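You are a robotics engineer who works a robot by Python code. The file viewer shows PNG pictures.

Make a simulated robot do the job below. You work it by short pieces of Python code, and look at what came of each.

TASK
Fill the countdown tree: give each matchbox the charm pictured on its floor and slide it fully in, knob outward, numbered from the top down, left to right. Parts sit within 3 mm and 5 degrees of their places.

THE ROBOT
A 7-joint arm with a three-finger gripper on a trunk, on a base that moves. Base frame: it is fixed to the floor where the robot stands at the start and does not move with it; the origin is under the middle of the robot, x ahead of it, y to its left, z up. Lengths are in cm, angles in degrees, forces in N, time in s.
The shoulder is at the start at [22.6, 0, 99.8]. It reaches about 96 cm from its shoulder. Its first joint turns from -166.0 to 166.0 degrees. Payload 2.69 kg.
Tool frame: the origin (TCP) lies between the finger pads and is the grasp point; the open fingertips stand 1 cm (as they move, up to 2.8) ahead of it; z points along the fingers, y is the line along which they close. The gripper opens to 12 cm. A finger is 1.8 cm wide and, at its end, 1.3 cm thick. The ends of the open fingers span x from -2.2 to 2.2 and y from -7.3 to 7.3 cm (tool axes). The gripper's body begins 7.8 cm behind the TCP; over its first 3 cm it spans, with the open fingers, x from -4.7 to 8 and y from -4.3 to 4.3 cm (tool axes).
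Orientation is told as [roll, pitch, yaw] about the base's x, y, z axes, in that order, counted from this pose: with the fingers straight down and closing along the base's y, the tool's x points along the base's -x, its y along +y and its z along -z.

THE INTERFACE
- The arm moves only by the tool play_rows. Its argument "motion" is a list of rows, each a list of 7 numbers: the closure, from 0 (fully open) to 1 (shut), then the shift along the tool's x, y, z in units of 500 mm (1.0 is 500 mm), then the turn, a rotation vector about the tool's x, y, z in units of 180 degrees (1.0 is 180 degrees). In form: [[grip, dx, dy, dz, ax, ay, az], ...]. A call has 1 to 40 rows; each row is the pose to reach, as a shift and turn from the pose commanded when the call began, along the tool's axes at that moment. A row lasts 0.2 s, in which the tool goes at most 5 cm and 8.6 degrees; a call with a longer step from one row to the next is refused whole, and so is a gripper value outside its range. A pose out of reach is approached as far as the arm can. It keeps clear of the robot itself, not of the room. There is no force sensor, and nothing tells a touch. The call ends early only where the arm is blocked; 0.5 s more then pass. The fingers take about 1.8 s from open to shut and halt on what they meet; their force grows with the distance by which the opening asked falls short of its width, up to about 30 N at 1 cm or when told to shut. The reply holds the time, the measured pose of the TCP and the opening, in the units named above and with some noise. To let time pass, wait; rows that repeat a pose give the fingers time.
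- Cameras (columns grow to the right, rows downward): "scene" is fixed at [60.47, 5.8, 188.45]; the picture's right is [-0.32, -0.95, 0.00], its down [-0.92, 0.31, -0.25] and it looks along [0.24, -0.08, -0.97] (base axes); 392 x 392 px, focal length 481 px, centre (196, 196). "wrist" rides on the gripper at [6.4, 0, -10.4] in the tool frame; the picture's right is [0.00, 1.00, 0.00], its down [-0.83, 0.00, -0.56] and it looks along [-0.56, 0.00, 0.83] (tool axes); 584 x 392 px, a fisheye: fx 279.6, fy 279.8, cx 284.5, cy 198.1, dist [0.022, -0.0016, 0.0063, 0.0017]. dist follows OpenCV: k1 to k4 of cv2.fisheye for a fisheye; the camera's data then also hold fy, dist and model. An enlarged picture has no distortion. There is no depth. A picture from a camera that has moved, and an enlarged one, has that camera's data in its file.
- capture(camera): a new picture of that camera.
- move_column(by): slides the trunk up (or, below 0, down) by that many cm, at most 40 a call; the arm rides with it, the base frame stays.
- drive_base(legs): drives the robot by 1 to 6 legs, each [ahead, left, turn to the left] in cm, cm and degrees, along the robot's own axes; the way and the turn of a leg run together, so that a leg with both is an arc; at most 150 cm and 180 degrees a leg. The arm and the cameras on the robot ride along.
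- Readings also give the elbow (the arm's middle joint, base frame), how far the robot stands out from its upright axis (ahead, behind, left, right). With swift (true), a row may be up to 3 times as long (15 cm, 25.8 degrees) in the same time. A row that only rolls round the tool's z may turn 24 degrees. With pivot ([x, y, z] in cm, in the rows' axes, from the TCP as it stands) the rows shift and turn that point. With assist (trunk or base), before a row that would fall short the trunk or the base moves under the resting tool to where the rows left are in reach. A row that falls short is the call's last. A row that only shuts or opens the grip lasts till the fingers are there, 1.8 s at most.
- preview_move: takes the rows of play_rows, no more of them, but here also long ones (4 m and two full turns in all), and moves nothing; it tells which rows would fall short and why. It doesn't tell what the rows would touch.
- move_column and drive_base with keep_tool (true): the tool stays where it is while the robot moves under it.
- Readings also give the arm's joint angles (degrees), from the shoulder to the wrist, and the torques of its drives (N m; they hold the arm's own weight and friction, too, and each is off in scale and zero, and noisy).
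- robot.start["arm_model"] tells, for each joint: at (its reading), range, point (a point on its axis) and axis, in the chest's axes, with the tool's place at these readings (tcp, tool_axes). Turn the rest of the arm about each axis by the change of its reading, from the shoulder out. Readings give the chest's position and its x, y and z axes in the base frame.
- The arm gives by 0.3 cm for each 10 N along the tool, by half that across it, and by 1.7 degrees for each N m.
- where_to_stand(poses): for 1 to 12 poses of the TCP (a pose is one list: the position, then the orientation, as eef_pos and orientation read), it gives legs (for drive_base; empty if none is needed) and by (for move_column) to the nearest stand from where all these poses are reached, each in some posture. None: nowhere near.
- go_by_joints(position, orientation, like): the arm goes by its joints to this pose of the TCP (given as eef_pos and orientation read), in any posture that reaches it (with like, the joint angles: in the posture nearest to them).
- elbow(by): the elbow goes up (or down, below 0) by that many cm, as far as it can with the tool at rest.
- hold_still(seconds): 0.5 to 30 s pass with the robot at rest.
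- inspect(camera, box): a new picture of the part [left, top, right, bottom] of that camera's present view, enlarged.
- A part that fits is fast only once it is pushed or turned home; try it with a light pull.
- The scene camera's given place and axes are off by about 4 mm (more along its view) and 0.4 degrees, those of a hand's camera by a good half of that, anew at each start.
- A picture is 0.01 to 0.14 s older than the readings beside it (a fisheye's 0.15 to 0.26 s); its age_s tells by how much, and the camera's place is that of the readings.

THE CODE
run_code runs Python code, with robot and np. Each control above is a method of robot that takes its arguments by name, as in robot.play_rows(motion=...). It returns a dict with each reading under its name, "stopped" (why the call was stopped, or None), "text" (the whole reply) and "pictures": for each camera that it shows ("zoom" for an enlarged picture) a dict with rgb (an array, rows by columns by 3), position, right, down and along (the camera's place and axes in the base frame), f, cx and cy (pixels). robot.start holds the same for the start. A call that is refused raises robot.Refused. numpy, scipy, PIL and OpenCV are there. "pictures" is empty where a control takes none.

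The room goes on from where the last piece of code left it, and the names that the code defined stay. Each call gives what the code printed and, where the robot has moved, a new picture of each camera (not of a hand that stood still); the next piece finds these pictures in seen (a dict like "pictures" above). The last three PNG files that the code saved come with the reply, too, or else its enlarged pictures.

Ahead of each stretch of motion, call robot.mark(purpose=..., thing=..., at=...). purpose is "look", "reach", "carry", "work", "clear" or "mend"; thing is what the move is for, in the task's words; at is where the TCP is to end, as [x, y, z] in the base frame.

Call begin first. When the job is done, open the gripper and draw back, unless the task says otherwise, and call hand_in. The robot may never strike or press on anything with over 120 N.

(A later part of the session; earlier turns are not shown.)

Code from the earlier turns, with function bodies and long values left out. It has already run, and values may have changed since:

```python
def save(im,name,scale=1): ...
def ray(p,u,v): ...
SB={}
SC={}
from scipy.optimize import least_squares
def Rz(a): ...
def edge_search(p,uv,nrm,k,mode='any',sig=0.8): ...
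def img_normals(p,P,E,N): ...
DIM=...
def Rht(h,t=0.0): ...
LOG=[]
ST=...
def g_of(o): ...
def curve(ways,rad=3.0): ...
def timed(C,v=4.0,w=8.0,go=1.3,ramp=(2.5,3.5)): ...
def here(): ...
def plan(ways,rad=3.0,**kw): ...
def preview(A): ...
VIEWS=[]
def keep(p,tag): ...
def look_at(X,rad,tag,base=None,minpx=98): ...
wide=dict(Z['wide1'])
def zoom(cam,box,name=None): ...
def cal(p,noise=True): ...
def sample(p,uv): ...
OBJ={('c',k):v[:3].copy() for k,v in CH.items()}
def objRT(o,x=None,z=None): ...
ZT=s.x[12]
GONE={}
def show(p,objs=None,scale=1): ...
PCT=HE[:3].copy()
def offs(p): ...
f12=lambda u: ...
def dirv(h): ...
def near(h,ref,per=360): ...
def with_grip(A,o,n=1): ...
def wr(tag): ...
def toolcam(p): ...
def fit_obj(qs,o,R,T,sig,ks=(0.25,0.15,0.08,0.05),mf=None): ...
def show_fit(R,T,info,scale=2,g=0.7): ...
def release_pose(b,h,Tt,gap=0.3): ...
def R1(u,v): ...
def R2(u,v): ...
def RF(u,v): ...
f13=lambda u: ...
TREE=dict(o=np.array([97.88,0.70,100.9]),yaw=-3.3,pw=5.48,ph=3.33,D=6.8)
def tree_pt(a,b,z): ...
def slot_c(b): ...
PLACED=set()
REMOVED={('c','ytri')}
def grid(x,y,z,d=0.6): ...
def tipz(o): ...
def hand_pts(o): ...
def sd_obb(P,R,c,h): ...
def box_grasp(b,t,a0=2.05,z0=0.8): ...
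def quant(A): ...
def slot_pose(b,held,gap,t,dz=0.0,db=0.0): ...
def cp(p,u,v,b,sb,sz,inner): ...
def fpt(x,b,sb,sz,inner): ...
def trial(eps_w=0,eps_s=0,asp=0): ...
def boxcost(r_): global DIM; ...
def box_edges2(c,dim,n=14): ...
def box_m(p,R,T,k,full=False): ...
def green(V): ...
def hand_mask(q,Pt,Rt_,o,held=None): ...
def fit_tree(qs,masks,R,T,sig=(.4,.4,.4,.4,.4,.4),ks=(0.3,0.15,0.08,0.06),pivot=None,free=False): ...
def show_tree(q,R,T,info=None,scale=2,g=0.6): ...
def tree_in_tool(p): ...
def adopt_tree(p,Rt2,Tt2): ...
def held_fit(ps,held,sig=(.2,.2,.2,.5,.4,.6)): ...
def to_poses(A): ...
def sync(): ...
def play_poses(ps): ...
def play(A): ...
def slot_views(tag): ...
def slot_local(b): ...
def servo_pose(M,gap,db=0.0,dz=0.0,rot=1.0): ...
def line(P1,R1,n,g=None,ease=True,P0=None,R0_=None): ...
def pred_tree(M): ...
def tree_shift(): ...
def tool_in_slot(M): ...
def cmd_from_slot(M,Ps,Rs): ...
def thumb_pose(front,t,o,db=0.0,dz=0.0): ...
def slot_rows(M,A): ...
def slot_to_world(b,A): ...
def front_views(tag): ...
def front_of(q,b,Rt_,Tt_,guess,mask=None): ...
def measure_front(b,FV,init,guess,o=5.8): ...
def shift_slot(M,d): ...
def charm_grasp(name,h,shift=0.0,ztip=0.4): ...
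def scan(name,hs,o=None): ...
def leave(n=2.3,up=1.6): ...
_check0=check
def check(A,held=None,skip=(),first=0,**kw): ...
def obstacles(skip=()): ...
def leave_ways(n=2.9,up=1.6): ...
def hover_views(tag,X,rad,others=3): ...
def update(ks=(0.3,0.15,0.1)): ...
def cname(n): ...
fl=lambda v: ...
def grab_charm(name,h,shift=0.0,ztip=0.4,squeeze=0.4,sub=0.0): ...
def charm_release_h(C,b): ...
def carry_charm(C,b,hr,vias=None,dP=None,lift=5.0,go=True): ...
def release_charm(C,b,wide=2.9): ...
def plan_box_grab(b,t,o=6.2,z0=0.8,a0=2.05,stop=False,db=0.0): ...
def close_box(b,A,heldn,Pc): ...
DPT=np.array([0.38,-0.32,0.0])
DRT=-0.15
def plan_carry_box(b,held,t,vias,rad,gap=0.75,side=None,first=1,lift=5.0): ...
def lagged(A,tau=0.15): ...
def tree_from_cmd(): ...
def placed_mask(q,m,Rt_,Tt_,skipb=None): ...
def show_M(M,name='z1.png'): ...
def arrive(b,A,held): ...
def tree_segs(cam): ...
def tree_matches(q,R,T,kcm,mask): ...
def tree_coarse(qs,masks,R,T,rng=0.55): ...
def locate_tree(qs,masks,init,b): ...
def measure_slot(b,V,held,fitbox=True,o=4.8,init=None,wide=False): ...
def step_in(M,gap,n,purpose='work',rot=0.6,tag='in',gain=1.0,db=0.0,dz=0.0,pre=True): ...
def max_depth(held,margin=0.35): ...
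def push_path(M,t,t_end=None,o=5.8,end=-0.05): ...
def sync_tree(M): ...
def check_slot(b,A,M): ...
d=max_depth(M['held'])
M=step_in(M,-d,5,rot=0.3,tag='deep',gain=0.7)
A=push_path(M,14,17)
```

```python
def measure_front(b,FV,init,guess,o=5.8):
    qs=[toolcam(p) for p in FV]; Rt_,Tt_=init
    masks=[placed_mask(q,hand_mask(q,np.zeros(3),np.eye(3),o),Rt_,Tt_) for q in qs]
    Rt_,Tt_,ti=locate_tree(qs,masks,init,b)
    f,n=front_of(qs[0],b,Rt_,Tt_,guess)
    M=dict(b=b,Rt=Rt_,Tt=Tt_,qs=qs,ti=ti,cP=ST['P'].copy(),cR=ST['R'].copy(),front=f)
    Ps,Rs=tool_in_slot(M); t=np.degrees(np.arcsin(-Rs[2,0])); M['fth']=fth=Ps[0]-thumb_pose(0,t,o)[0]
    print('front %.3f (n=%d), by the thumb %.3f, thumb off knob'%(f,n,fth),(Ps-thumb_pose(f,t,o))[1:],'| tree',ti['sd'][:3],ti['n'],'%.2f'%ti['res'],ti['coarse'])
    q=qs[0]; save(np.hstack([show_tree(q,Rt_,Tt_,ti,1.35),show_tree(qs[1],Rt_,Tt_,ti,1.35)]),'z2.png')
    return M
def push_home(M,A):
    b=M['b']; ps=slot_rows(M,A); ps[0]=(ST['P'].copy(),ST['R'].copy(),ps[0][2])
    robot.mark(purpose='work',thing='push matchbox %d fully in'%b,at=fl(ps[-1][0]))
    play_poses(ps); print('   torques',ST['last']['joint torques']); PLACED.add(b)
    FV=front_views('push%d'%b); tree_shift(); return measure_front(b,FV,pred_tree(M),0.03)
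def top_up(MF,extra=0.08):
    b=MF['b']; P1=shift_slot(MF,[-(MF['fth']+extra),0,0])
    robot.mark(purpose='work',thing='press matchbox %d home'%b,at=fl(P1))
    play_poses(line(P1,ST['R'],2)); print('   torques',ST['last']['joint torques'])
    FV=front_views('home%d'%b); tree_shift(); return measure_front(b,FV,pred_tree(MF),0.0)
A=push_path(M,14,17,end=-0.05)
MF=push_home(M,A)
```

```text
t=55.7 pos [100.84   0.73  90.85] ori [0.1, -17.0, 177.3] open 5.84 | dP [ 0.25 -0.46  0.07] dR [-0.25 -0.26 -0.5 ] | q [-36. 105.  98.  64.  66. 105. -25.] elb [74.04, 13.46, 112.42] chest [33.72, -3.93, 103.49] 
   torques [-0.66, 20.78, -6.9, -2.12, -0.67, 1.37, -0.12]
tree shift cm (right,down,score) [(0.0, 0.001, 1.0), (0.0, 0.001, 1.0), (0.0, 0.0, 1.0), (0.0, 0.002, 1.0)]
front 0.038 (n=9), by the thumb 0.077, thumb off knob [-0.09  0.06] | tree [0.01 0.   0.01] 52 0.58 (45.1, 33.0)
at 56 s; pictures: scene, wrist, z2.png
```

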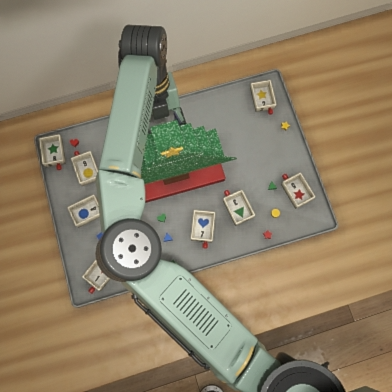

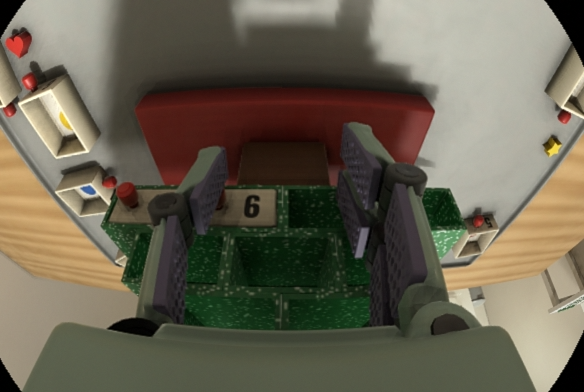

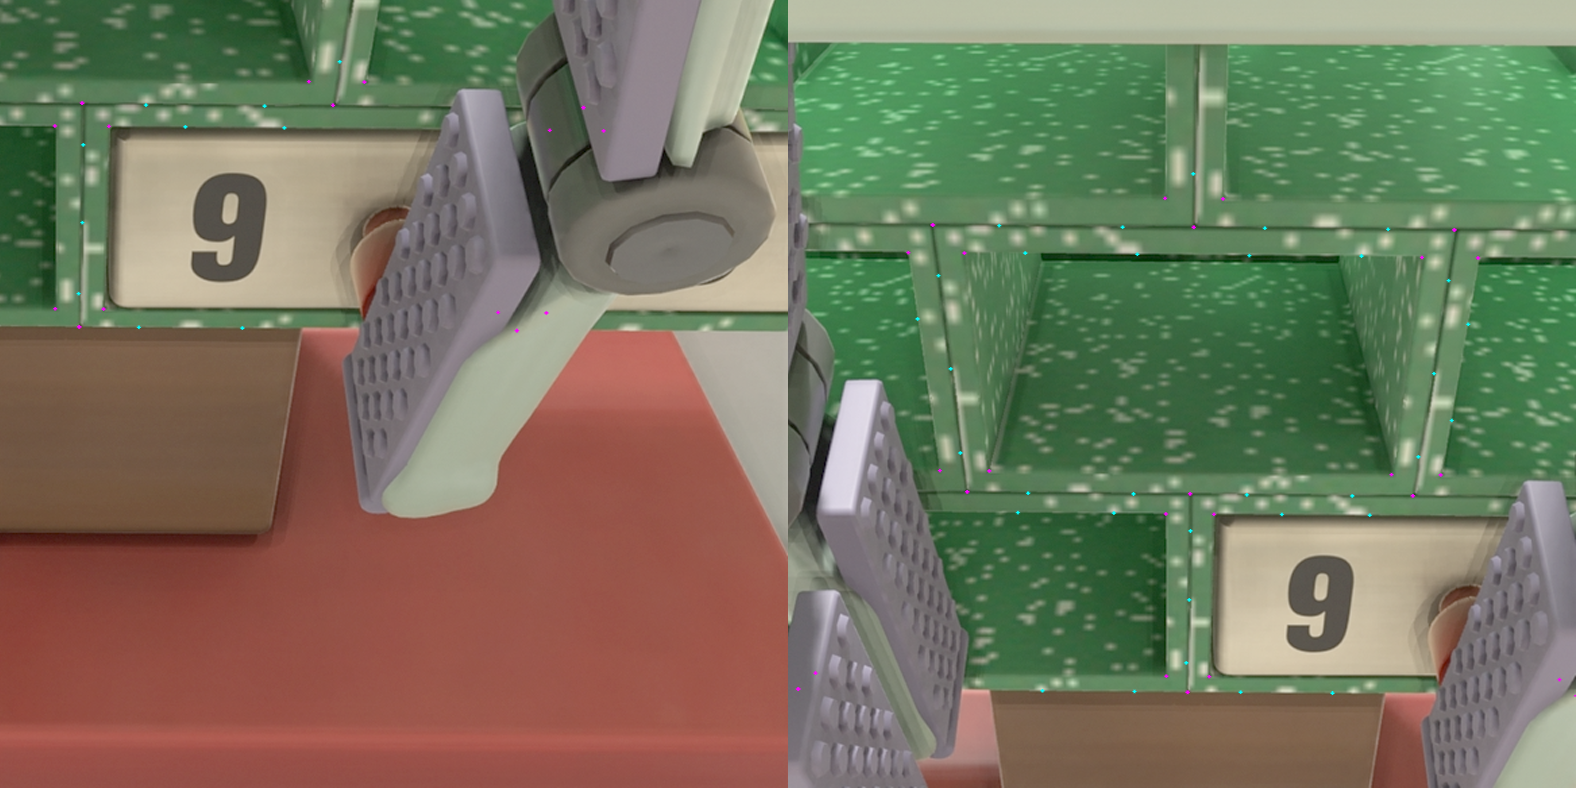

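```python
def rim_points(p,guess,zs=0.6):
    """outer silhouette of the tray (grey to wood) near the guessed line"""
    q=cal(p); X=np.array(guess); e=X[-1]-X[0]; e/=np.linalg.norm(e); nn=np.array([e[1],-e[0],0]); nn*=np.sign(nn@(X[0]-[91,0,81]))
    uv,nr=img_normals(q,X,np.tile(e,(len(X),1)),np.tile(nn,(len(X),1))); sc=q['f']/np.linalg.norm(X[0]-q['position']); H,Wd=q['rgb'].shape[:2]
    d,g=edge_search(q,uv,nr,int(np.clip(0.7*sc,4,40)),lambda D,V:np.maximum(0,D[...,0]-D[...,2]))
    Q=uv+nr*d[:,None]; Vi,Vo=sample(q,Q-3*nr),sample(q,Q+3*nr)
    ok=(g>6)&(uv.min(1)>10)&(uv.max(1)<Wd-10)&(np.abs(Vi[:,0]-Vi[:,2])<0.15*Vi[:,0])&((Vo[:,0]-Vo[:,2])>0.3*Vo[:,0])&((X-q['position'])@q['along']>2)
    return [ray(q,*u) for u in Q[ok]]
Rr=Rz(-2.15); c0=np.array([91.16,-0.25,ZT+0.6]); rows=[]
allv=[v for v in VIEWS if v.get('model')!='fisheye']+[wide,SB[2],SB[8],SB[5],SB[1],SB[9],SB[10],SC['rstar'],SC['gstar']]
for side,(ax,sg,half) in enumerate([(0,1,20.9),(0,-1,20.9),(1,1,30.9),(1,-1,30.9)]):
    s=np.linspace(-1,1,60)*(29 if ax==0 else 19); L=np.zeros((60,3)); L[:,ax]=sg*half; L[:,1-ax]=s; G_=L@Rr.T+c0
    for p in allv:
        if p.get('skip') : continue
        R_=rim_points(p,G_)
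        if len(R_)>=4: rows+=[(side,ax,sg,o,d,p.get('tag','S')) for o,d in R_[::max(1,len(R_)//6)]]
def fun(x):
    out=[]; Rr=Rz(x[4])
    for side,ax,sg,o,d,tag in rows:
        e=Rr[:,1-ax]; c=c0*[1,1,0]+Rr[:,ax]*sg*x[side]+[0,0,ZT+x[5]]; n=np.cross(e,d); n/=np.linalg.norm(n)
        if n@(Rr[:,ax]*sg)*1+0<0 and abs(n[2])<0.9 or (abs(n[2])>=0.9 and n[2]<0): n=-n
        out.append((o-c)@n-0.3)
    return np.array(out)
s=least_squares(fun,[20.6,20.6,30.6,30.6,-2.15,0.5],loss='cauchy',f_scale=0.05); print(len(rows),s.x,np.median(np.abs(s.fun)),set((r[0],r[5]) for r in rows))
RIM=s.x.copy()
scan('gstar',[-47.2,-11.2,24.8,60.8,96.8,132.8,168.8],2.9)
```

```text
317 [20.71 20.8  30.85 30.66 -2.04  0.6 ] 0.009514631640606841 {(3, 'drive'), (1, 'S'), (0, 'rel10'), (3, 'look'), (0, 'hov10'), (3, 'S'), (2, 'face1'), (3, 'hov_ytri'), (0, 'drive'), (0, 'look'), (2, 'drive'), (1, 'face1'), (2, 'look'), (3, 'start'), (1, 'rel9'), (1, 'hov_rdisc'), (0, 'S'), (2, 'S'), (3, 'face1'), (3, 'fing')}
gstar ['-47: rim -0.26', '-11: rim -0.26', '25: rim 0.29', '61: rim -0.29', '97: rim -0.30', '133: rim -0.12', '169: rim 0.39']
at 56 s; pictures: none, as the robot has not moved
```

```python
_obs1=obstacles
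def obstacles(skip=()):
    O=[o for o in _obs1(skip) if o[0]!='rim']; Rr=Rz(RIM[4]); c=np.array([91.16,-0.25,ZT+0.45])
    for v,h in (([RIM[0],0,0],[.3,31,.45]),([-RIM[1],0,0],[.3,31,.45]),([0,RIM[2],0],[21,.3,.45]),([0,-RIM[3],0],[21,.3,.45])): O.append(('rim',Rr,c+Rr@np.array(v,float),h))
    return O
def plan_to_charm(name,h,vias,rad,o=3.0,dP=(0.15,-0.25,0.0),hov=4.0,shift=0.0,up=1.6):
    G,w=charm_grasp(name,h,shift); ST['dP']=DPT.copy()
    A=plan(leave_ways(2.7,up)+[list(v) for v in vias]+[[*(G-np.array(dP)+[0,0,hov]),h,0,o]],rad=[0.6,1.2]+list(rad),ramp=(3.5,3.5))
    print(len(A),'rows;',preview(A)); check(A,skip=('floor',),first=2,n=6); r=check(lagged(A),skip=('floor',),first=6,sub=1,arm=False,n=4); return A,G,r[0][1][0]
def to_charm(name,A,G,b_prev):
    robot.mark(purpose='reach',thing=cname(name),at=fl(G)); play(A)
    v=hover_views('hov_'+name,np.r_[OBJ[('c',name)][:2],ZT+.5],2.5); update(); print(OBJ[('c',name)]); save(show(v,scale=1.2),'z3.png')
A,G,cl=plan_to_charm('gstar',24.8,[[103,15.5,97,-3,8,5.2],[88,17.5,97,10,3,4.2],[76,10,91,23,0,3.0]],[5,5,4],o=2.8,up=2.2)
```

```text
17 rows; every row is in reach
clear: finger-row3 1.44@4.5, finger-knob9 1.61@0, finger-panel 1.85@6.5, finger-row4 2.04@0, body-row1 2.41@0, finger-row2 2.52@3.5 | arm [('wall', (4.96, 0.0)), ('star', (5.4, 0.0))]
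   q min [-93. 105.  80.  56.  65.  82. -68.] max [-33. 113.  99. 137.  72. 106. -10.] ikerr 0.00 sw 75
clear: finger-row3 1.00@8, finger-panel 1.66@13, finger-knob9 1.97@0, finger-row4 2.36@0 | arm []
at 56 s; pictures: scene, wrist
```

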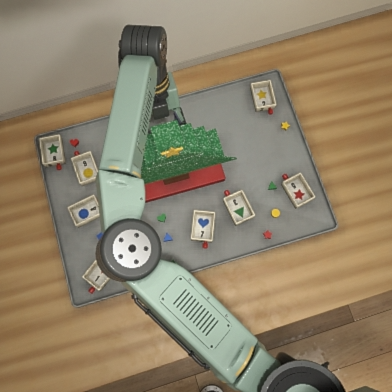

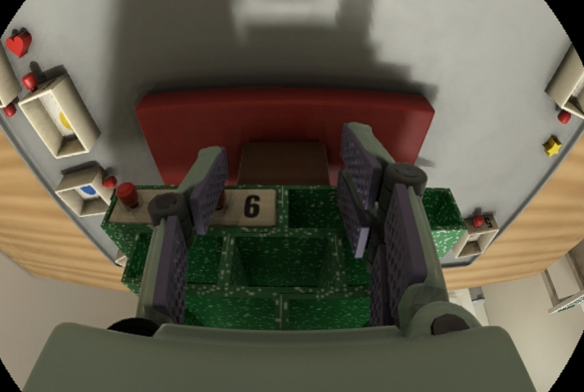

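```python
A,G,cl=plan_to_charm('gstar',24.8,[[103.3,17,97.3,-3,8,5.2],[88,17.8,97,10,3,4.2],[76,10,91,23,0,3.0]],[5,5,4],o=2.8,up=2.2)
if cl>1.2: to_charm('gstar',A,G,9)
```

```text
17 rows; every row is in reach
clear: finger-knob9 1.68@0, finger-row4 2.11@0, finger-panel 2.17@8.5, finger-row3 2.37@0, body-row1 2.44@0, finger-row2 2.83@3 | arm [('wall', (4.97, 0.0)), ('star', (5.48, 0.0))]
   q min [-93. 105.  80.  52.  65.  82. -68.] max [-33. 113.  98. 137.  72. 106.  -8.] ikerr 0.00 sw 75
clear: finger-panel 1.83@16, finger-row3 2.00@7, finger-knob9 2.01@0, finger-row4 2.39@0 | arm []
t=59.4 pos [73.46  8.32 87.51] ori [0.2, 0.2, -155.7] open 2.82 | dP [ 0.11 -0.04 -0.12] dR [-0.1  -0.27 -0.5 ] | q [-94. 107.  82. 137.  73.  83. -68.] elb [44.73, 30.19, 114.64] chest [33.68, -4.07, 103.66] 
119 med res px 0.29 S [-0.61 -0.09 -0.24 -0.27 -0.19  0.25] W [ 0.14 -0.27  0.07  0.08 -0.3   0.11] sdW [0.02 0.03 0.03 0.06 0.06 0.06] ZT 80.44+-0.06 bias [-0.24 -0.27] {'L': 6.629, 'W': 4.823, 'H': 2.584, 't': 0.3, 'r': 0.08, 'rv': 0.25, 'rt': 0.14, 'rb': 0.15, 'star': 1.103, 'tri': 1.22, 'disc': 0.929, 'heart': 1.045, 'q': 0.58, 'th': 1.059}
stop noise [ 0.19 -0.03  0.11  0.   -0.16 -0.04] offs [ 0.22 -0.23  0.04] [ 0.05 -0.34 -0.62]
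[73.52  8.05 41.69]
at 59 s; pictures: scene, wrist, z3.png
```

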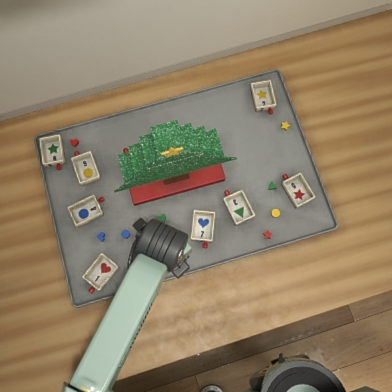

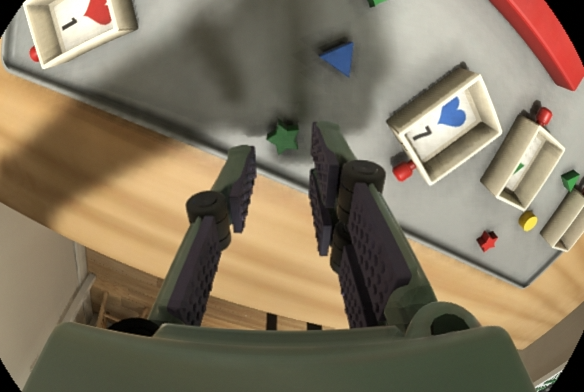

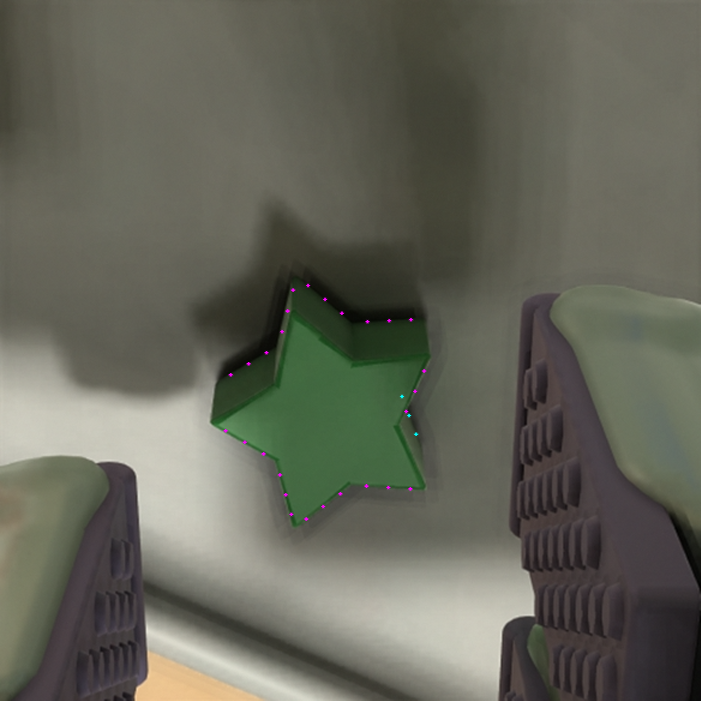

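```python
def grab_charm(name,h,shift=0.0,ztip=0.4,squeeze=0.4,sub=0.0,verify=False,minclear=0.1):
    dP,dR=ST['dP'],ST['dR']; G,w=charm_grasp(name,h,shift,ztip); o=here()[5]; Gc=G-dP; hc=h-0.7*dR[2]
    A=plan([[*(Gc+[0,0,2.4]),hc,0,o],[*Gc,hc,0,o]],rad=1.5,v=2.0,ramp=(1.5,3))
    res=check(A,skip=(('c',name),),n=4); assert res[0][1][0]>minclear,'too close'
    robot.mark(purpose='reach',thing=cname(name),at=fl(Gc))
    Rg=Rht(h,0); Ro,To=objRT(('c',name)); R_n,T_n=Rg.T@Ro,Rg.T@(To-G); sig=[.3,.3,.12,.3,.3,1e-3 if 'disc' in name else 6]
    if verify:
        play(A); wr('pregrip'); g=zoom('wrist',[235,105,345,215]); Rt,Tt,info=fit_obj([toolcam(g)],('c',name),R_n,T_n,sig); e=Tt-T_n
        print('before closing: off',e,'turn %.1f'%info['x'][5],info['n']); a=here()
        if abs(e[0])>0.13: a[:3]+=ST['R']@[e[0],0.5*e[1],0]; A=np.array([a]); A=with_grip(A,w-sub-squeeze)
        else: a[5]=w-sub-squeeze; A=np.array([a])
        r=play(A)
    else: r=play(with_grip(A,w-sub-squeeze))
    GONE[('c',name)]=len(LOG); REMOVED.add(('c',name))
    wr('grip_'+name); g=keep(dict(zoom('wrist',[235,105,345,215]),skip=True),'grip_'+name)
    Rt,Tt,info=fit_obj([toolcam(g)],('c',name),R_n,T_n,sig)
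    print('width %.2f opening %.2f | charm in tool'%(w,r['opening']),Tt,'moved',info['x'],info['n'])
    save(show_fit(Rt,Tt,info,1.2),'z1.png')
    return dict(name=name,R=Rt,T=Tt,ok=abs(r['opening']-(w-sub))<0.25)
h=near(OBJ[('c','gstar')][2]-90,25,72)
C=grab_charm('gstar',h,shift=0.05,verify=True)
C['href']=140; hr=near(charm_release_h(C,8),125,72); print(hr)
A=carry_charm(C,8,hr,vias=[[84,22,90,60],[98,25.5,89.5,100]],dP=np.array([0.25,-0.25,0.05]),go=False)
```

```text
clear: finger-floor 0.39@5, finger-rim 0.58@4, finger-btri 1.92@3.5, link-rim 3.69@5 | arm [('star', (13.56, 5.0)), ('panel', (14.1, 5.0))]
   q min [-93. 104.  82. 137.  73.  80. -69.] max [-92. 107.  89. 138.  79.  83. -68.] ikerr 0.00 sw 77
t=60.7 pos [73.43  8.14 83.44] ori [0.2, 0.0, -156.4] open 2.82 | dP [ 0.13 -0.26 -0.16] dR [-0.18 -0.08 -0.52] | q [-92. 105.  89. 138.  79.  80. -69.] elb [46.1, 30.94, 112.76] chest [33.69, -4.07, 103.66] 
before closing: off [-0.04  0.01  0.08] turn 0.2 27
t=61.5 pos [73.43  8.15 83.45] ori [0.2, 0.0, -156.4] open 2.09 | dP [ 0.13 -0.25 -0.15] dR [-0.18 -0.08 -0.52] | q [-92. 105.  89. 138.  79.  80. -69.] elb [46.1, 30.94, 112.76] chest [33.69, -4.07, 103.66] 
width 2.00 opening 2.09 | charm in tool [-0.09  0.09  3.18] moved [-0.03  0.03  0.02 -0.    0.01  0.14] 24
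118.92602533605196
clear: finger-8 0.40@16, finger-rim 0.89@0, finger-btri 1.96@0, finger-k8 2.07@16, finger-6 2.82@13.5 | arm [('wall', (6.27, 16.0)), ('panel', (13.6, 16.0))]
   q min [ -94.   98.   82.   25.   72.   80. -111.] max [-38. 108. 102. 138.  78.  92. -68.] ikerr 0.00 sw 77
17 rows
every row is in reach
at 62 s; pictures: scene, wrist, z1.png
```

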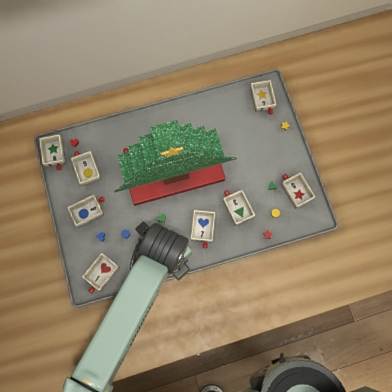

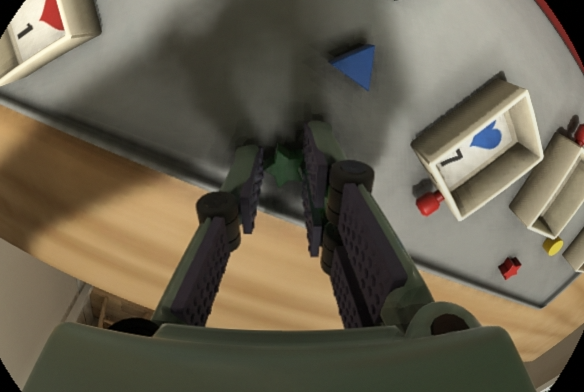

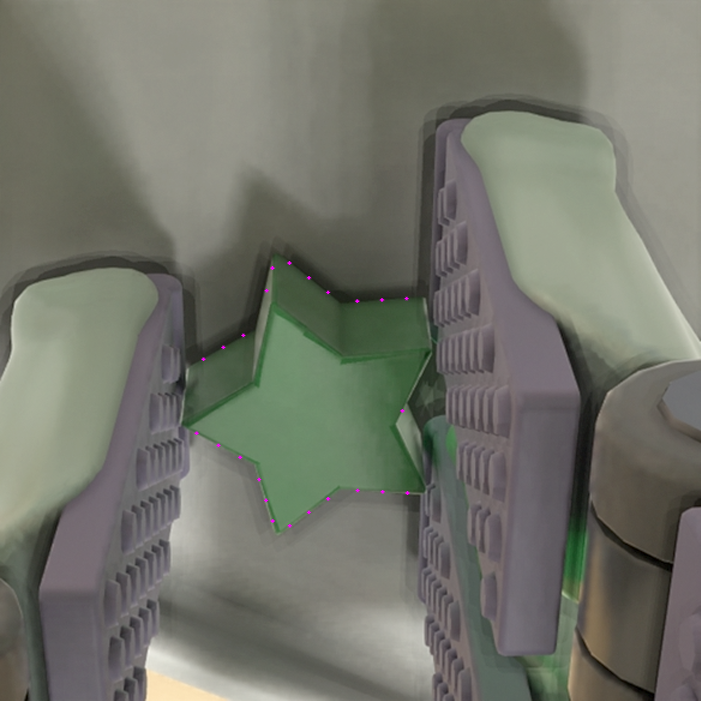

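```python
carry_charm(C,8,hr,vias=[[84,22,90,60],[98,25.5,89.5,100]],dP=np.array([0.25,-0.25,-0.1]))
A,heldn,Pc,res=plan_box_grab(8,12,o=5.9,z0=1.6); print(len(A),preview(A))
```

```text
clear: finger-8 0.55@16, finger-rim 0.89@0, finger-btri 1.96@0, finger-k8 2.15@16, finger-6 2.92@13.5 | arm [('wall', (6.27, 16.0)), ('panel', (13.64, 16.0))]
   q min [ -94.   98.   82.   25.   72.   80. -111.] max [-38. 108. 102. 138.  78.  92. -68.] ikerr 0.00 sw 77
17 rows
t=65.3 pos [108.49  26.41  86.27] ori [-0.2, -0.2, -60.6] open 2.09 | dP [ 0.32 -0.29 -0.07] dR [-0.27  0.08 -0.15] | q [ -38.   98.  106.   25.   72.   91. -106.] elb [73.99, 14.93, 107.98] chest [33.68, -4.07, 103.66] 
121 med res px 0.28 S [-0.57 -0.08 -0.35 -0.27 -0.23  0.22] W [ 0.12 -0.26  0.07  0.06 -0.29  0.09] sdW [0.02 0.03 0.03 0.06 0.05 0.05] ZT 80.41+-0.05 bias [-0.23 -0.27] {'L': 6.635, 'W': 4.829, 'H': 2.587, 't': 0.3, 'r': 0.08, 'rv': 0.25, 'rt': 0.14, 'rb': 0.15, 'star': 1.104, 'tri': 1.221, 'disc': 0.927, 'heart': 1.045, 'q': 0.58, 'th': 1.061}
stop noise [-0.09  0.14  0.03 -0.17 -0.03 -0.12] offs [ 0.22 -0.32  0.11] [-0.26  0.07 -0.11]
charm in box frame [-0.8   0.17  2.85] tips over rim 0.63
clear: finger-6 -0.00@9, finger-rim 0.34@9, finger-k6 0.45@9, finger-8 0.61@9, finger-floor 1.24@9 | arm [('wall', (6.56, 0.0)), ('panel', (14.28, 0.0))]
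   q min [ -60.   99.  102.   27.   68.   72. -174.] max [ -39.  103.  106.   64.   72.   91. -110.] ikerr 0.00 sw 73
10 every row is in reach
at 65 s; pictures: scene, wrist, z2.png
```

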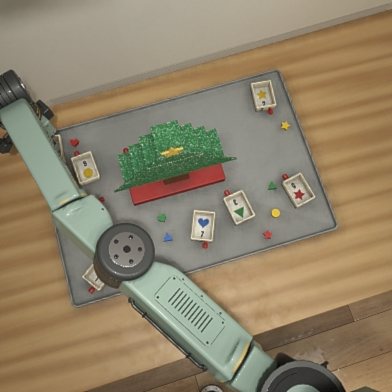

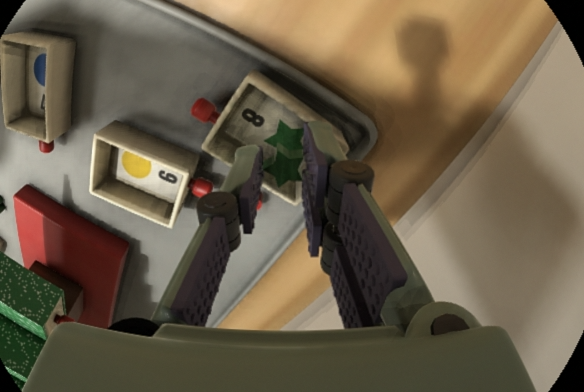

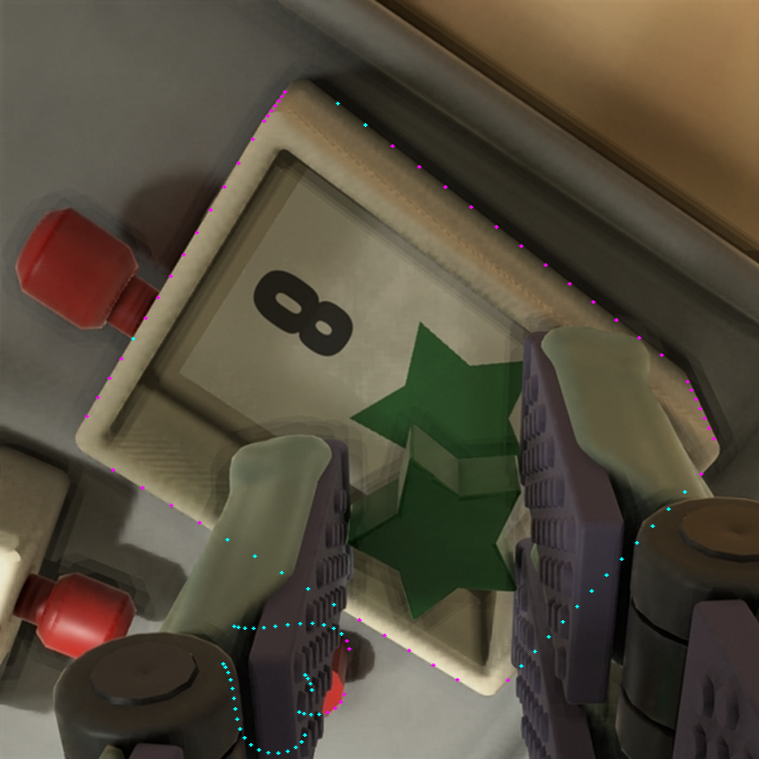

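```python
release_charm(C,8,3.0)
A,heldn,Pc,res=plan_box_grab(8,12,o=5.6,z0=1.6,a0=1.85,db=-0.1,stop=True); print(len(A),preview(A))
robot.mark(purpose='reach',thing='matchbox 8',at=fl(Pc)); play(A); print(ST['last']['text'])
v=hover_views('hov8',np.r_[OBJ[('b',8)][:2],ZT+1.5],4.6,2); look_at(np.r_[OBJ[('b',6)][:2],ZT+1.5],4.6,'hov8'); update(); save(show(v,scale=1.5),'z1.png')
def plan_box_down(b,t,z0=0.8,a0=2.05,db=0.0):
    dP,dR=ST['dP'],ST['dR']; Pg,hg,heldn=box_grasp(b,t,a0,z0); hg=near(hg,ST['h']); Pc=Pg-dP+db*dirv(hg+90); o=here()[5]; hc=hg-0.7*dR[2]
    A=plan([[*(Pc+[0,0,2.6-z0+0.6]),hc,t,o],[*Pc,hc,t,o]],rad=0.3,v=1.2,ramp=(1.5,2.5)); res=check(A,n=6); return A,heldn,Pc,res
A,heldn,Pc,res=plan_box_down(8,12,1.6,1.85,-0.1); print(preview(A))
```

```text
t=65.9 pos [108.35  26.6   86.1 ] ori [-0.1, -0.2, -60.6] open 3.01 | dP [ 0.11 -0.26  0.11] dR [-0.22 -0.01 -0.15] | q [ -37.   98.  106.   24.   72.   91. -105.] elb [74.13, 14.62, 107.69] chest [33.68, -4.07, 103.66] 
clear: finger-8 0.26@0, finger-6 0.99@6.5, finger-k8 1.32@1, finger-k6 1.91@9, finger-rim 1.99@0 | arm [('wall', (6.44, 0.0)), ('panel', (13.93, 0.0))]
   q min [ -60.   98.  102.   26.   68.   74. -174.] max [ -38.  103.  106.   62.   72.   91. -108.] ikerr 0.00 sw 73
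10 every row is in reach
t=68.4 pos [105.33  26.89  86.72] ori [0.0, -12.0, -6.7] open 5.63 | dP [ 0.22 -0.41 -0.  ] dR [0. 0. 0.] | q [ -59.  106.  107.   63.   66.   71. -173.] elb [64.32, 23.96, 112.72] chest [33.7, -4.07, 103.64] 
clock: 68.4
eef_pos: [105.33, 26.89, 86.72]
orientation: [0.0, -12.0, -6.7]
opening: 5.63
joint angles: [-59.2, 106.1, 106.6, 62.6, 66.5, 71.4, -172.8]
joint torques: [0.05, 22.59, -7.78, -3.43, -0.15, -0.19, 0.04]
elbow: [64.32, 23.96, 112.72]
joints allow a turn about the tool's z of: [340.0, 0.0]
trunk travel left (down, up): [-61.3, 0.0]
robot x, y, heading: [21.12, -3.95, 0.1]
stands out: [87.3, 30.6, 37.6, 30.6]
chest position: [33.7, -4.07, 103.64]
chest axes: [[1.0, -0.002, -0.0001], [0.002, 1.0, 0.0], [0.0001, 0.0, 1.0]]
124 med res px 0.29 S [-0.46 -0.05 -0.32 -0.26 -0.28  0.18] W [ 0.12 -0.25  0.08  0.05 -0.28  0.1 ] sdW [0.02 0.03 0.03 0.05 0.05 0.05] ZT 80.44+-0.05 bias [-0.21 -0.26] {'L': 6.628, 'W': 4.825, 'H': 2.587, 't': 0.3, 'r': 0.08, 'rv': 0.25, 'rt': 0.14, 'rb': 0.15, 'star': 1.103, 'tri': 1.22, 'disc': 0.929, 'heart': 1.045, 'q': 0.58, 'th': 1.059}
stop noise [-0.02  0.08  0.17 -0.01 -0.17  0.55] offs [ 0.17 -0.36  0.03] [ 0.34  0.17 -0.5 ]
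clear: finger-6 0.25@4, finger-8 0.30@2, finger-rim 0.30@4, finger-k6 0.82@3, finger-floor 1.20@4, finger-k8 1.26@4 | arm [('wall', (14.26, 1.0)), ('panel', (17.57, 4.0))]
   q min [ -59.  105.  107.   63.   66.   70. -173.] max [ -59.  106.  107.   63.   67.   71. -173.] ikerr 0.00 sw 68
every row is in reach
at 68 s; pictures: scene, wrist, z1.png
```

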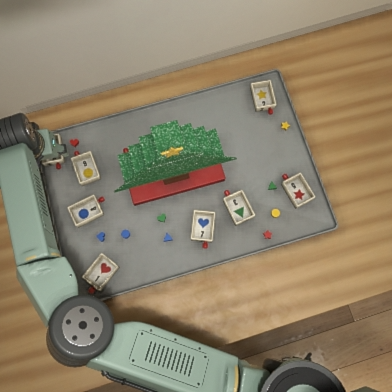

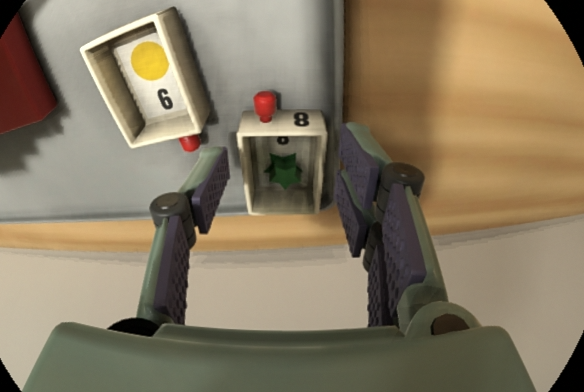

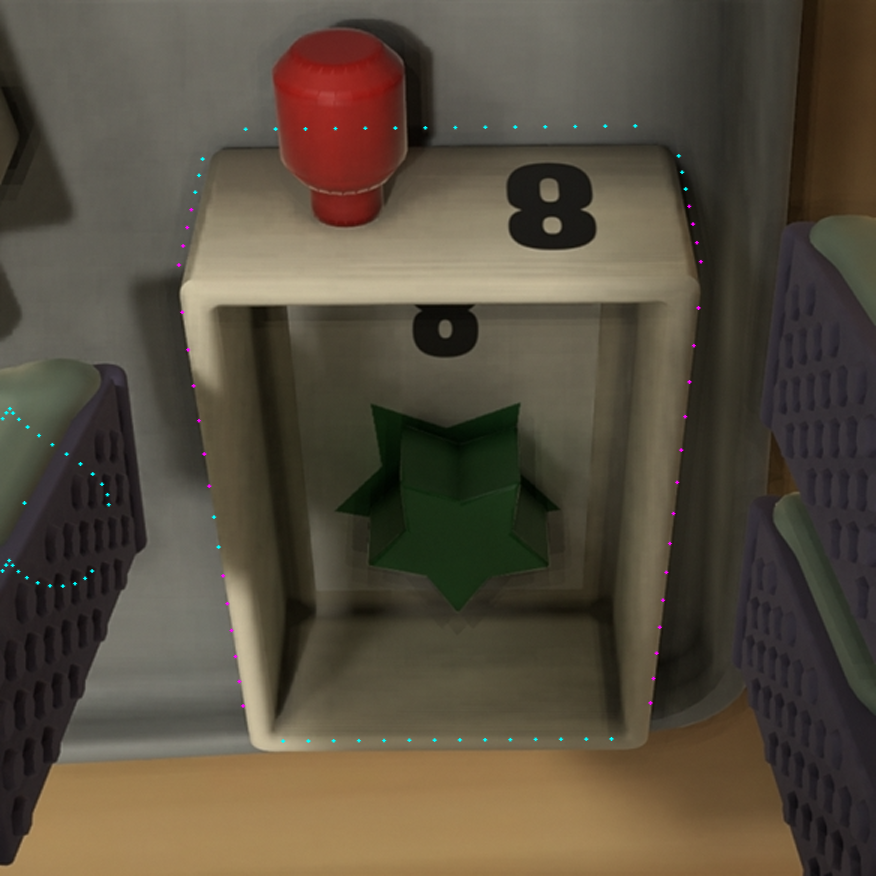

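```python
def box_m(p,R,T,k,full=False):
    P0,E,N,K,D=box_edges2(R.T@(p['position']-T),DIM); Pl=P0+D*np.array([DIM[k_] for k_ in K])[:,None]
    uv,nr=img_normals(p,Pl@R.T+T,E@R.T,N@R.T); d=np.zeros(len(Pl)); g=d.copy()
    for m,mode in ((K=='rt','dark_out'),(K!='rt','cream')):
        if m.any(): d[m],g[m]=edge_search(p,uv[m],nr[m],k,mode if mode=='cream' else (lambda D,V:np.maximum(0,-D.mean(-1)+np.where(D[...,0]-D[...,2]<0,-1.5,0.5)*(D[...,0]-D[...,2]))))
    Q=uv+nr*d[:,None]; H,Wd=p['rgb'].shape[:2]; Vi,Vo=sample(p,Q-2*nr),sample(p,Q+3*nr)
    cr=(Vi[:,0]>Vi[:,1])&((Vi[:,0]-Vi[:,2])>0.09*Vi[:,0])&((Vi[:,0]-Vi[:,2])<0.45*Vi[:,0])&((Vi[:,0]-Vi[:,1])<0.18*Vi[:,0])&(Vi[:,0]>35)
    wood=((Vo[:,0]-Vo[:,2])>0.45*Vo[:,0])&(Vi[:,2]>1.3*Vo[:,2])
    ok=(g>4)&(uv[:,0]>6)&(uv[:,1]>6)&(uv[:,0]<Wd-7)&(uv[:,1]<H-7)&cr&(((Vo[:,0]-Vo[:,2])<0.75*(Vi[:,0]-Vi[:,2]))|(Vo[:,0]>1.6*Vo[:,1])|wood)
    return (Pl,Q,nr,ok,P0,K,D) if full else (Pl,Q,nr,ok)
v6_=VIEWS[-1]; ims=[]
for o,p in ((('b',8),v),(('b',6),v6_)):
    q=cal(p); R,T,info=fit_obj([q],o,*objRT(o),[.4,.4,.3,.2,.2,1],ks=(0.4,0.3,0.15,0.08,0.05)); print(o,info['x'],info['sd'],info['n'],info['res']); ims.append(show_fit(R,T,info,1.3))
save(np.hstack(ims),'z1.png')
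print(p['position'],p['eP']+p['eR']@PCT)
```

```text
('b', 8) [-0.19 -0.01 -0.01 -0.11 -0.    0.18] [0.01 0.01 0.01 0.16 0.16 0.08] 55 0.16419293850610314
('b', 6) [-0.   -0.05 -0.06 -0.02 -0.07 -0.12] [0.   0.01 0.01 0.18 0.15 0.1 ] 70 0.5497225259492701
[96.88 27.97 95.65] [96.96 27.98 95.29]
at 68 s; pictures: z1.png
```

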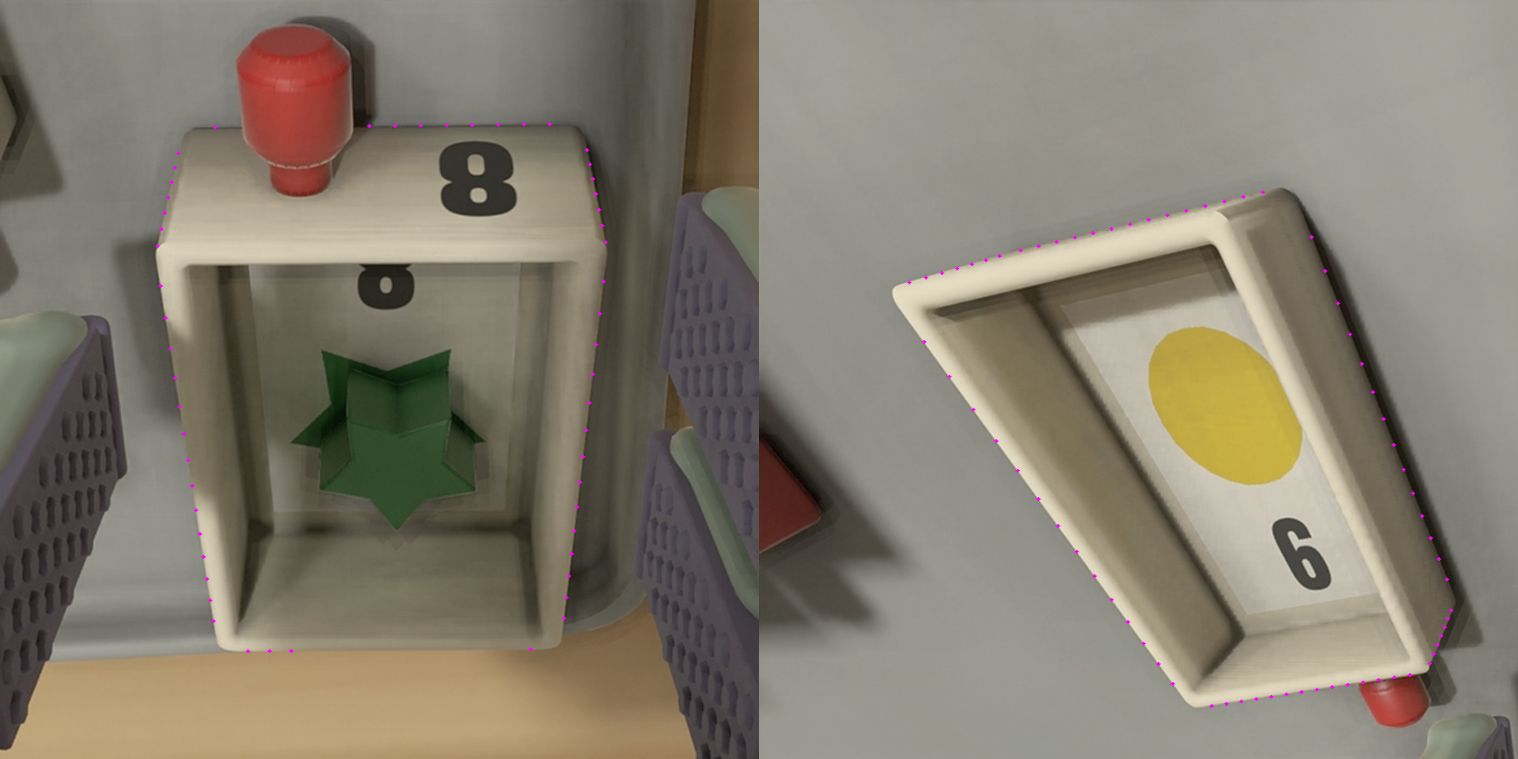

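```python
def refit_box(b,v):
    o=('b',b); R,T,info=fit_obj([cal(v)],o,*objRT(o),[.4,.4,.05,.15,.15,1],ks=(0.4,0.3,0.15,0.08,0.05))
    OBJ[o]=np.r_[T[:2],near(np.degrees(np.arctan2(R[1,0],R[0,0])),OBJ[o][2])]; print('box',b,'refit',info['x'],info['n'],'%.2f'%info['res']); return R,T,info
refit_box(8,v)
A,heldn,Pc,res=plan_box_down(8,12,1.6,1.95,-0.1); print(preview(A))
if res[0][1][0]>0.2: HELD=close_box(8,A,heldn,Pc); GONE[('b',8)]=v['idx']
```

```text
box 8 refit [-0.19 -0.01 -0.   -0.08 -0.    0.17] 55 0.23
clear: finger-8 0.30@2, finger-rim 0.30@4, finger-6 0.32@4, finger-k6 0.81@3, finger-floor 1.20@4, finger-k8 1.23@4 | arm [('wall', (14.17, 4.0)), ('panel', (17.55, 4.0))]
   q min [ -59.  105.  107.   62.   66.   70. -173.] max [ -59.  106.  107.   63.   67.   71. -173.] ikerr 0.00 sw 68
every row is in reach
t=70.1 pos [105.5   27.08  84.64] ori [0.0, -11.9, -6.2] open 4.82 | dP [ 0.29 -0.28 -0.09] dR [0.01 0.1  0.02] | q [ -59.  106.  110.   63.   65.   69. -173.] elb [64.72, 23.99, 112.1] chest [33.69, -4.07, 103.61] 
box in hand: moved [-0.03  0.02  0.07 -0.11  0.27 -0.35] [0.01 0.01 0.01] 105 0.15 opening 4.82
at 70 s; pictures: scene, wrist, z1.png
```

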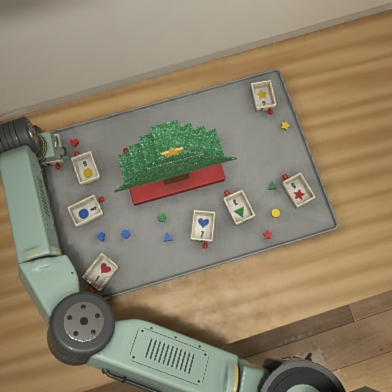

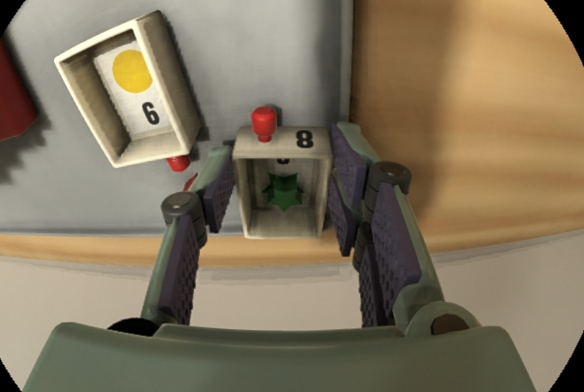

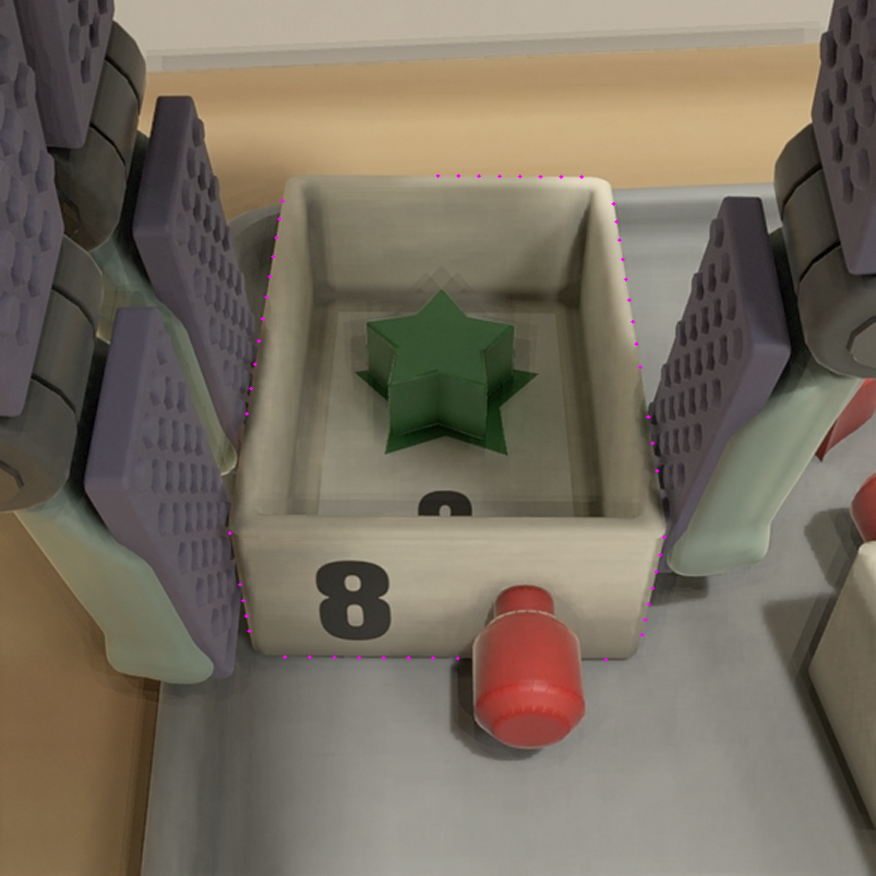

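```python
TREE['o']=TREE['o']+[0,0.15,0.04]
def plan_carry_box(b,held,t,vias,rad,gap=0.55,side=(0,1.5),first=1,lift=5.0,run=1.1,dh=4):
    Ps,hs=slot_pose(b,held,gap,t); o=here()[5]; P=ST['P']
    Rb=Rht(0,t)@held[0]; yb=np.degrees(np.arctan2(Rb[1,0],Rb[0,0])); hc=near(hs-DRT-yb,vias[-1][3] if vias else ST['h'])
    back=held[1]+held[0]@[-3.3,0,1.3]
    def at(g,db=0,dz=0): return slot_c(b)+Rz(TREE['yaw'])@[g,db,dz]-Rht(hc+DRT,t)@back-DPT
    ways=[[P[0],P[1],P[2]+lift,ST['h']+np.clip((vias[0][3] if vias else hc)-ST['h'],-dh,dh),t,o]]+[[*v,t,o] for v in vias]
    ways+=[[*at(gap+run,*side),hc,t,o],[*at(gap+run),hc,t,o]]
    C1=curve([here()]+ways+[[*at(gap),hc,t,o]],[2.5]+list(rad)+[1.5,0.45])
    k=np.argmax(np.linalg.norm(C1[::-1,:3]-C1[-1,:3],axis=1)>run+0.5); k=len(C1)-k
    A=np.vstack([timed(C1[:k],v=3.6,ramp=(2.5,3.0)),timed(C1[k-1:],v=0.6,ramp=(0.1,1.5))]); ST['dP']=DPT.copy()
    print(len(A),'rows;',preview(A)); check(A,held,skip=('floor',),first=first,n=7); check(lagged(A),held,skip=('floor',),first=3,sub=1,arm=False,n=6); return A
A=plan_carry_box(8,HELD,12,[[104.5,22,94,110],[104.8,13,96,35],[104.9,3,96.2,-2]],[4,4,3],side=(0.2,2.0))
print(A[-8:])
```

```text
32 rows; every row is in reach
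clear: box-rim 0.33@0, box-row4 0.56@31, box-row3 0.61@20, finger-rim 0.88@0, box-row2 1.09@22, finger-6 1.12@0, box-knob9 1.39@23.5 | arm [('wall', (3.91, 27.0)), ('star', (6.46, 29.0))]
   q min [ -58.  106.  107.   41.   51.   69. -172.] max [-27. 112. 109.  62.  65. 104. -17.] ikerr 0.00 sw 65
clear: box-rim 0.34@0, box-row4 0.57@65, box-row3 0.60@41, box-row2 1.06@44, finger-rim 1.12@0, finger-6 1.13@0 | arm []
[[104.89  -0.12  94.89  -2.33  12.     4.2 ]
 [104.88  -1.55  93.94  -2.48  12.     4.2 ]
 [104.88  -1.79  93.42  -2.5   12.     4.2 ]
 [104.87  -1.85  92.93  -2.5   12.     4.2 ]
 [104.82  -1.9   92.42  -2.5   12.     4.2 ]
 [104.37  -1.9   92.22  -2.5   12.     4.2 ]
 [103.92  -1.88  92.22  -2.5   12.     4.2 ]
 [103.77  -1.87  92.22  -2.5   12.     4.2 ]]
at 70 s; pictures: scene, wrist
```

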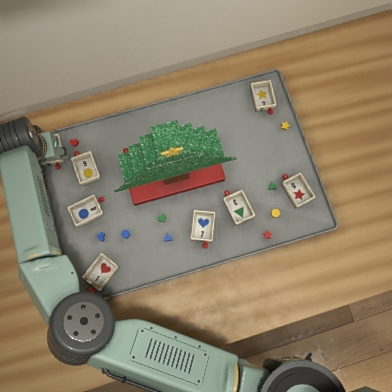

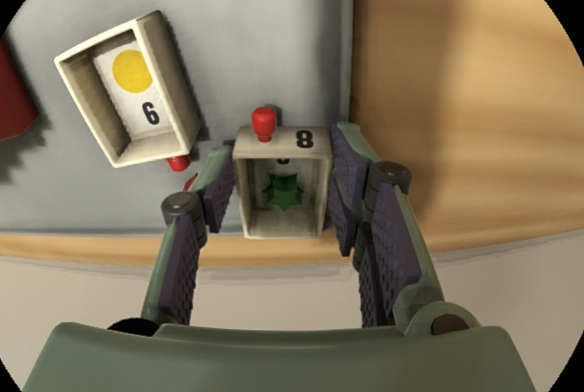

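```python
A=plan_carry_box(8,HELD,12,[[104.8,23,93.5,105],[105.6,16,96,22],[105.5,4,96.2,-2]],[4,4,3],side=(0.2,2.0),dh=3)
M=arrive(8,A,HELD)
```

```text
33 rows; every row is in reach
clear: box-rim 0.33@0, box-row4 0.56@32, box-row3 0.65@32, finger-rim 0.88@0, finger-6 1.12@0, box-knob9 1.25@24.5, finger-k6 1.59@0 | arm [('wall', (3.44, 23.0)), ('star', (6.46, 30.0))]
   q min [ -58.  106.  107.   27.   51.   69. -172.] max [-27. 111. 111.  62.  65. 107. -14.] ikerr 0.00 sw 65
clear: box-rim 0.34@0, box-row4 0.57@67, box-row3 0.66@67, finger-rim 1.11@0, finger-6 1.13@0, box-knob9 1.24@49 | arm []
t=77.1 pos [104.    -1.97  92.22] ori [0.0, -12.1, 177.5] open 4.82 | dP [ 0.23 -0.1   0.  ] dR [0.  0.1 0. ] | q [-31. 105.  96.  59.  69. 104. -25.] elb [75.55, 11.21, 112.57] chest [33.69, -4.07, 103.61] 
box back in slot frame (out,right,up) [0.502 0.014 0.094] turn [-0.042  0.163 -0.151] | tree off [ 0.045 -0.008 -0.109] [-0.045 -0.038  0.119] sd [0.018 0.006 0.011] 31/34 0.58 (33.8, 26.3) | box [-0.     0.006 -0.006  0.02  -0.144 -0.032] 123 0.30
at 77 s; pictures: scene, wrist, z1.png
```

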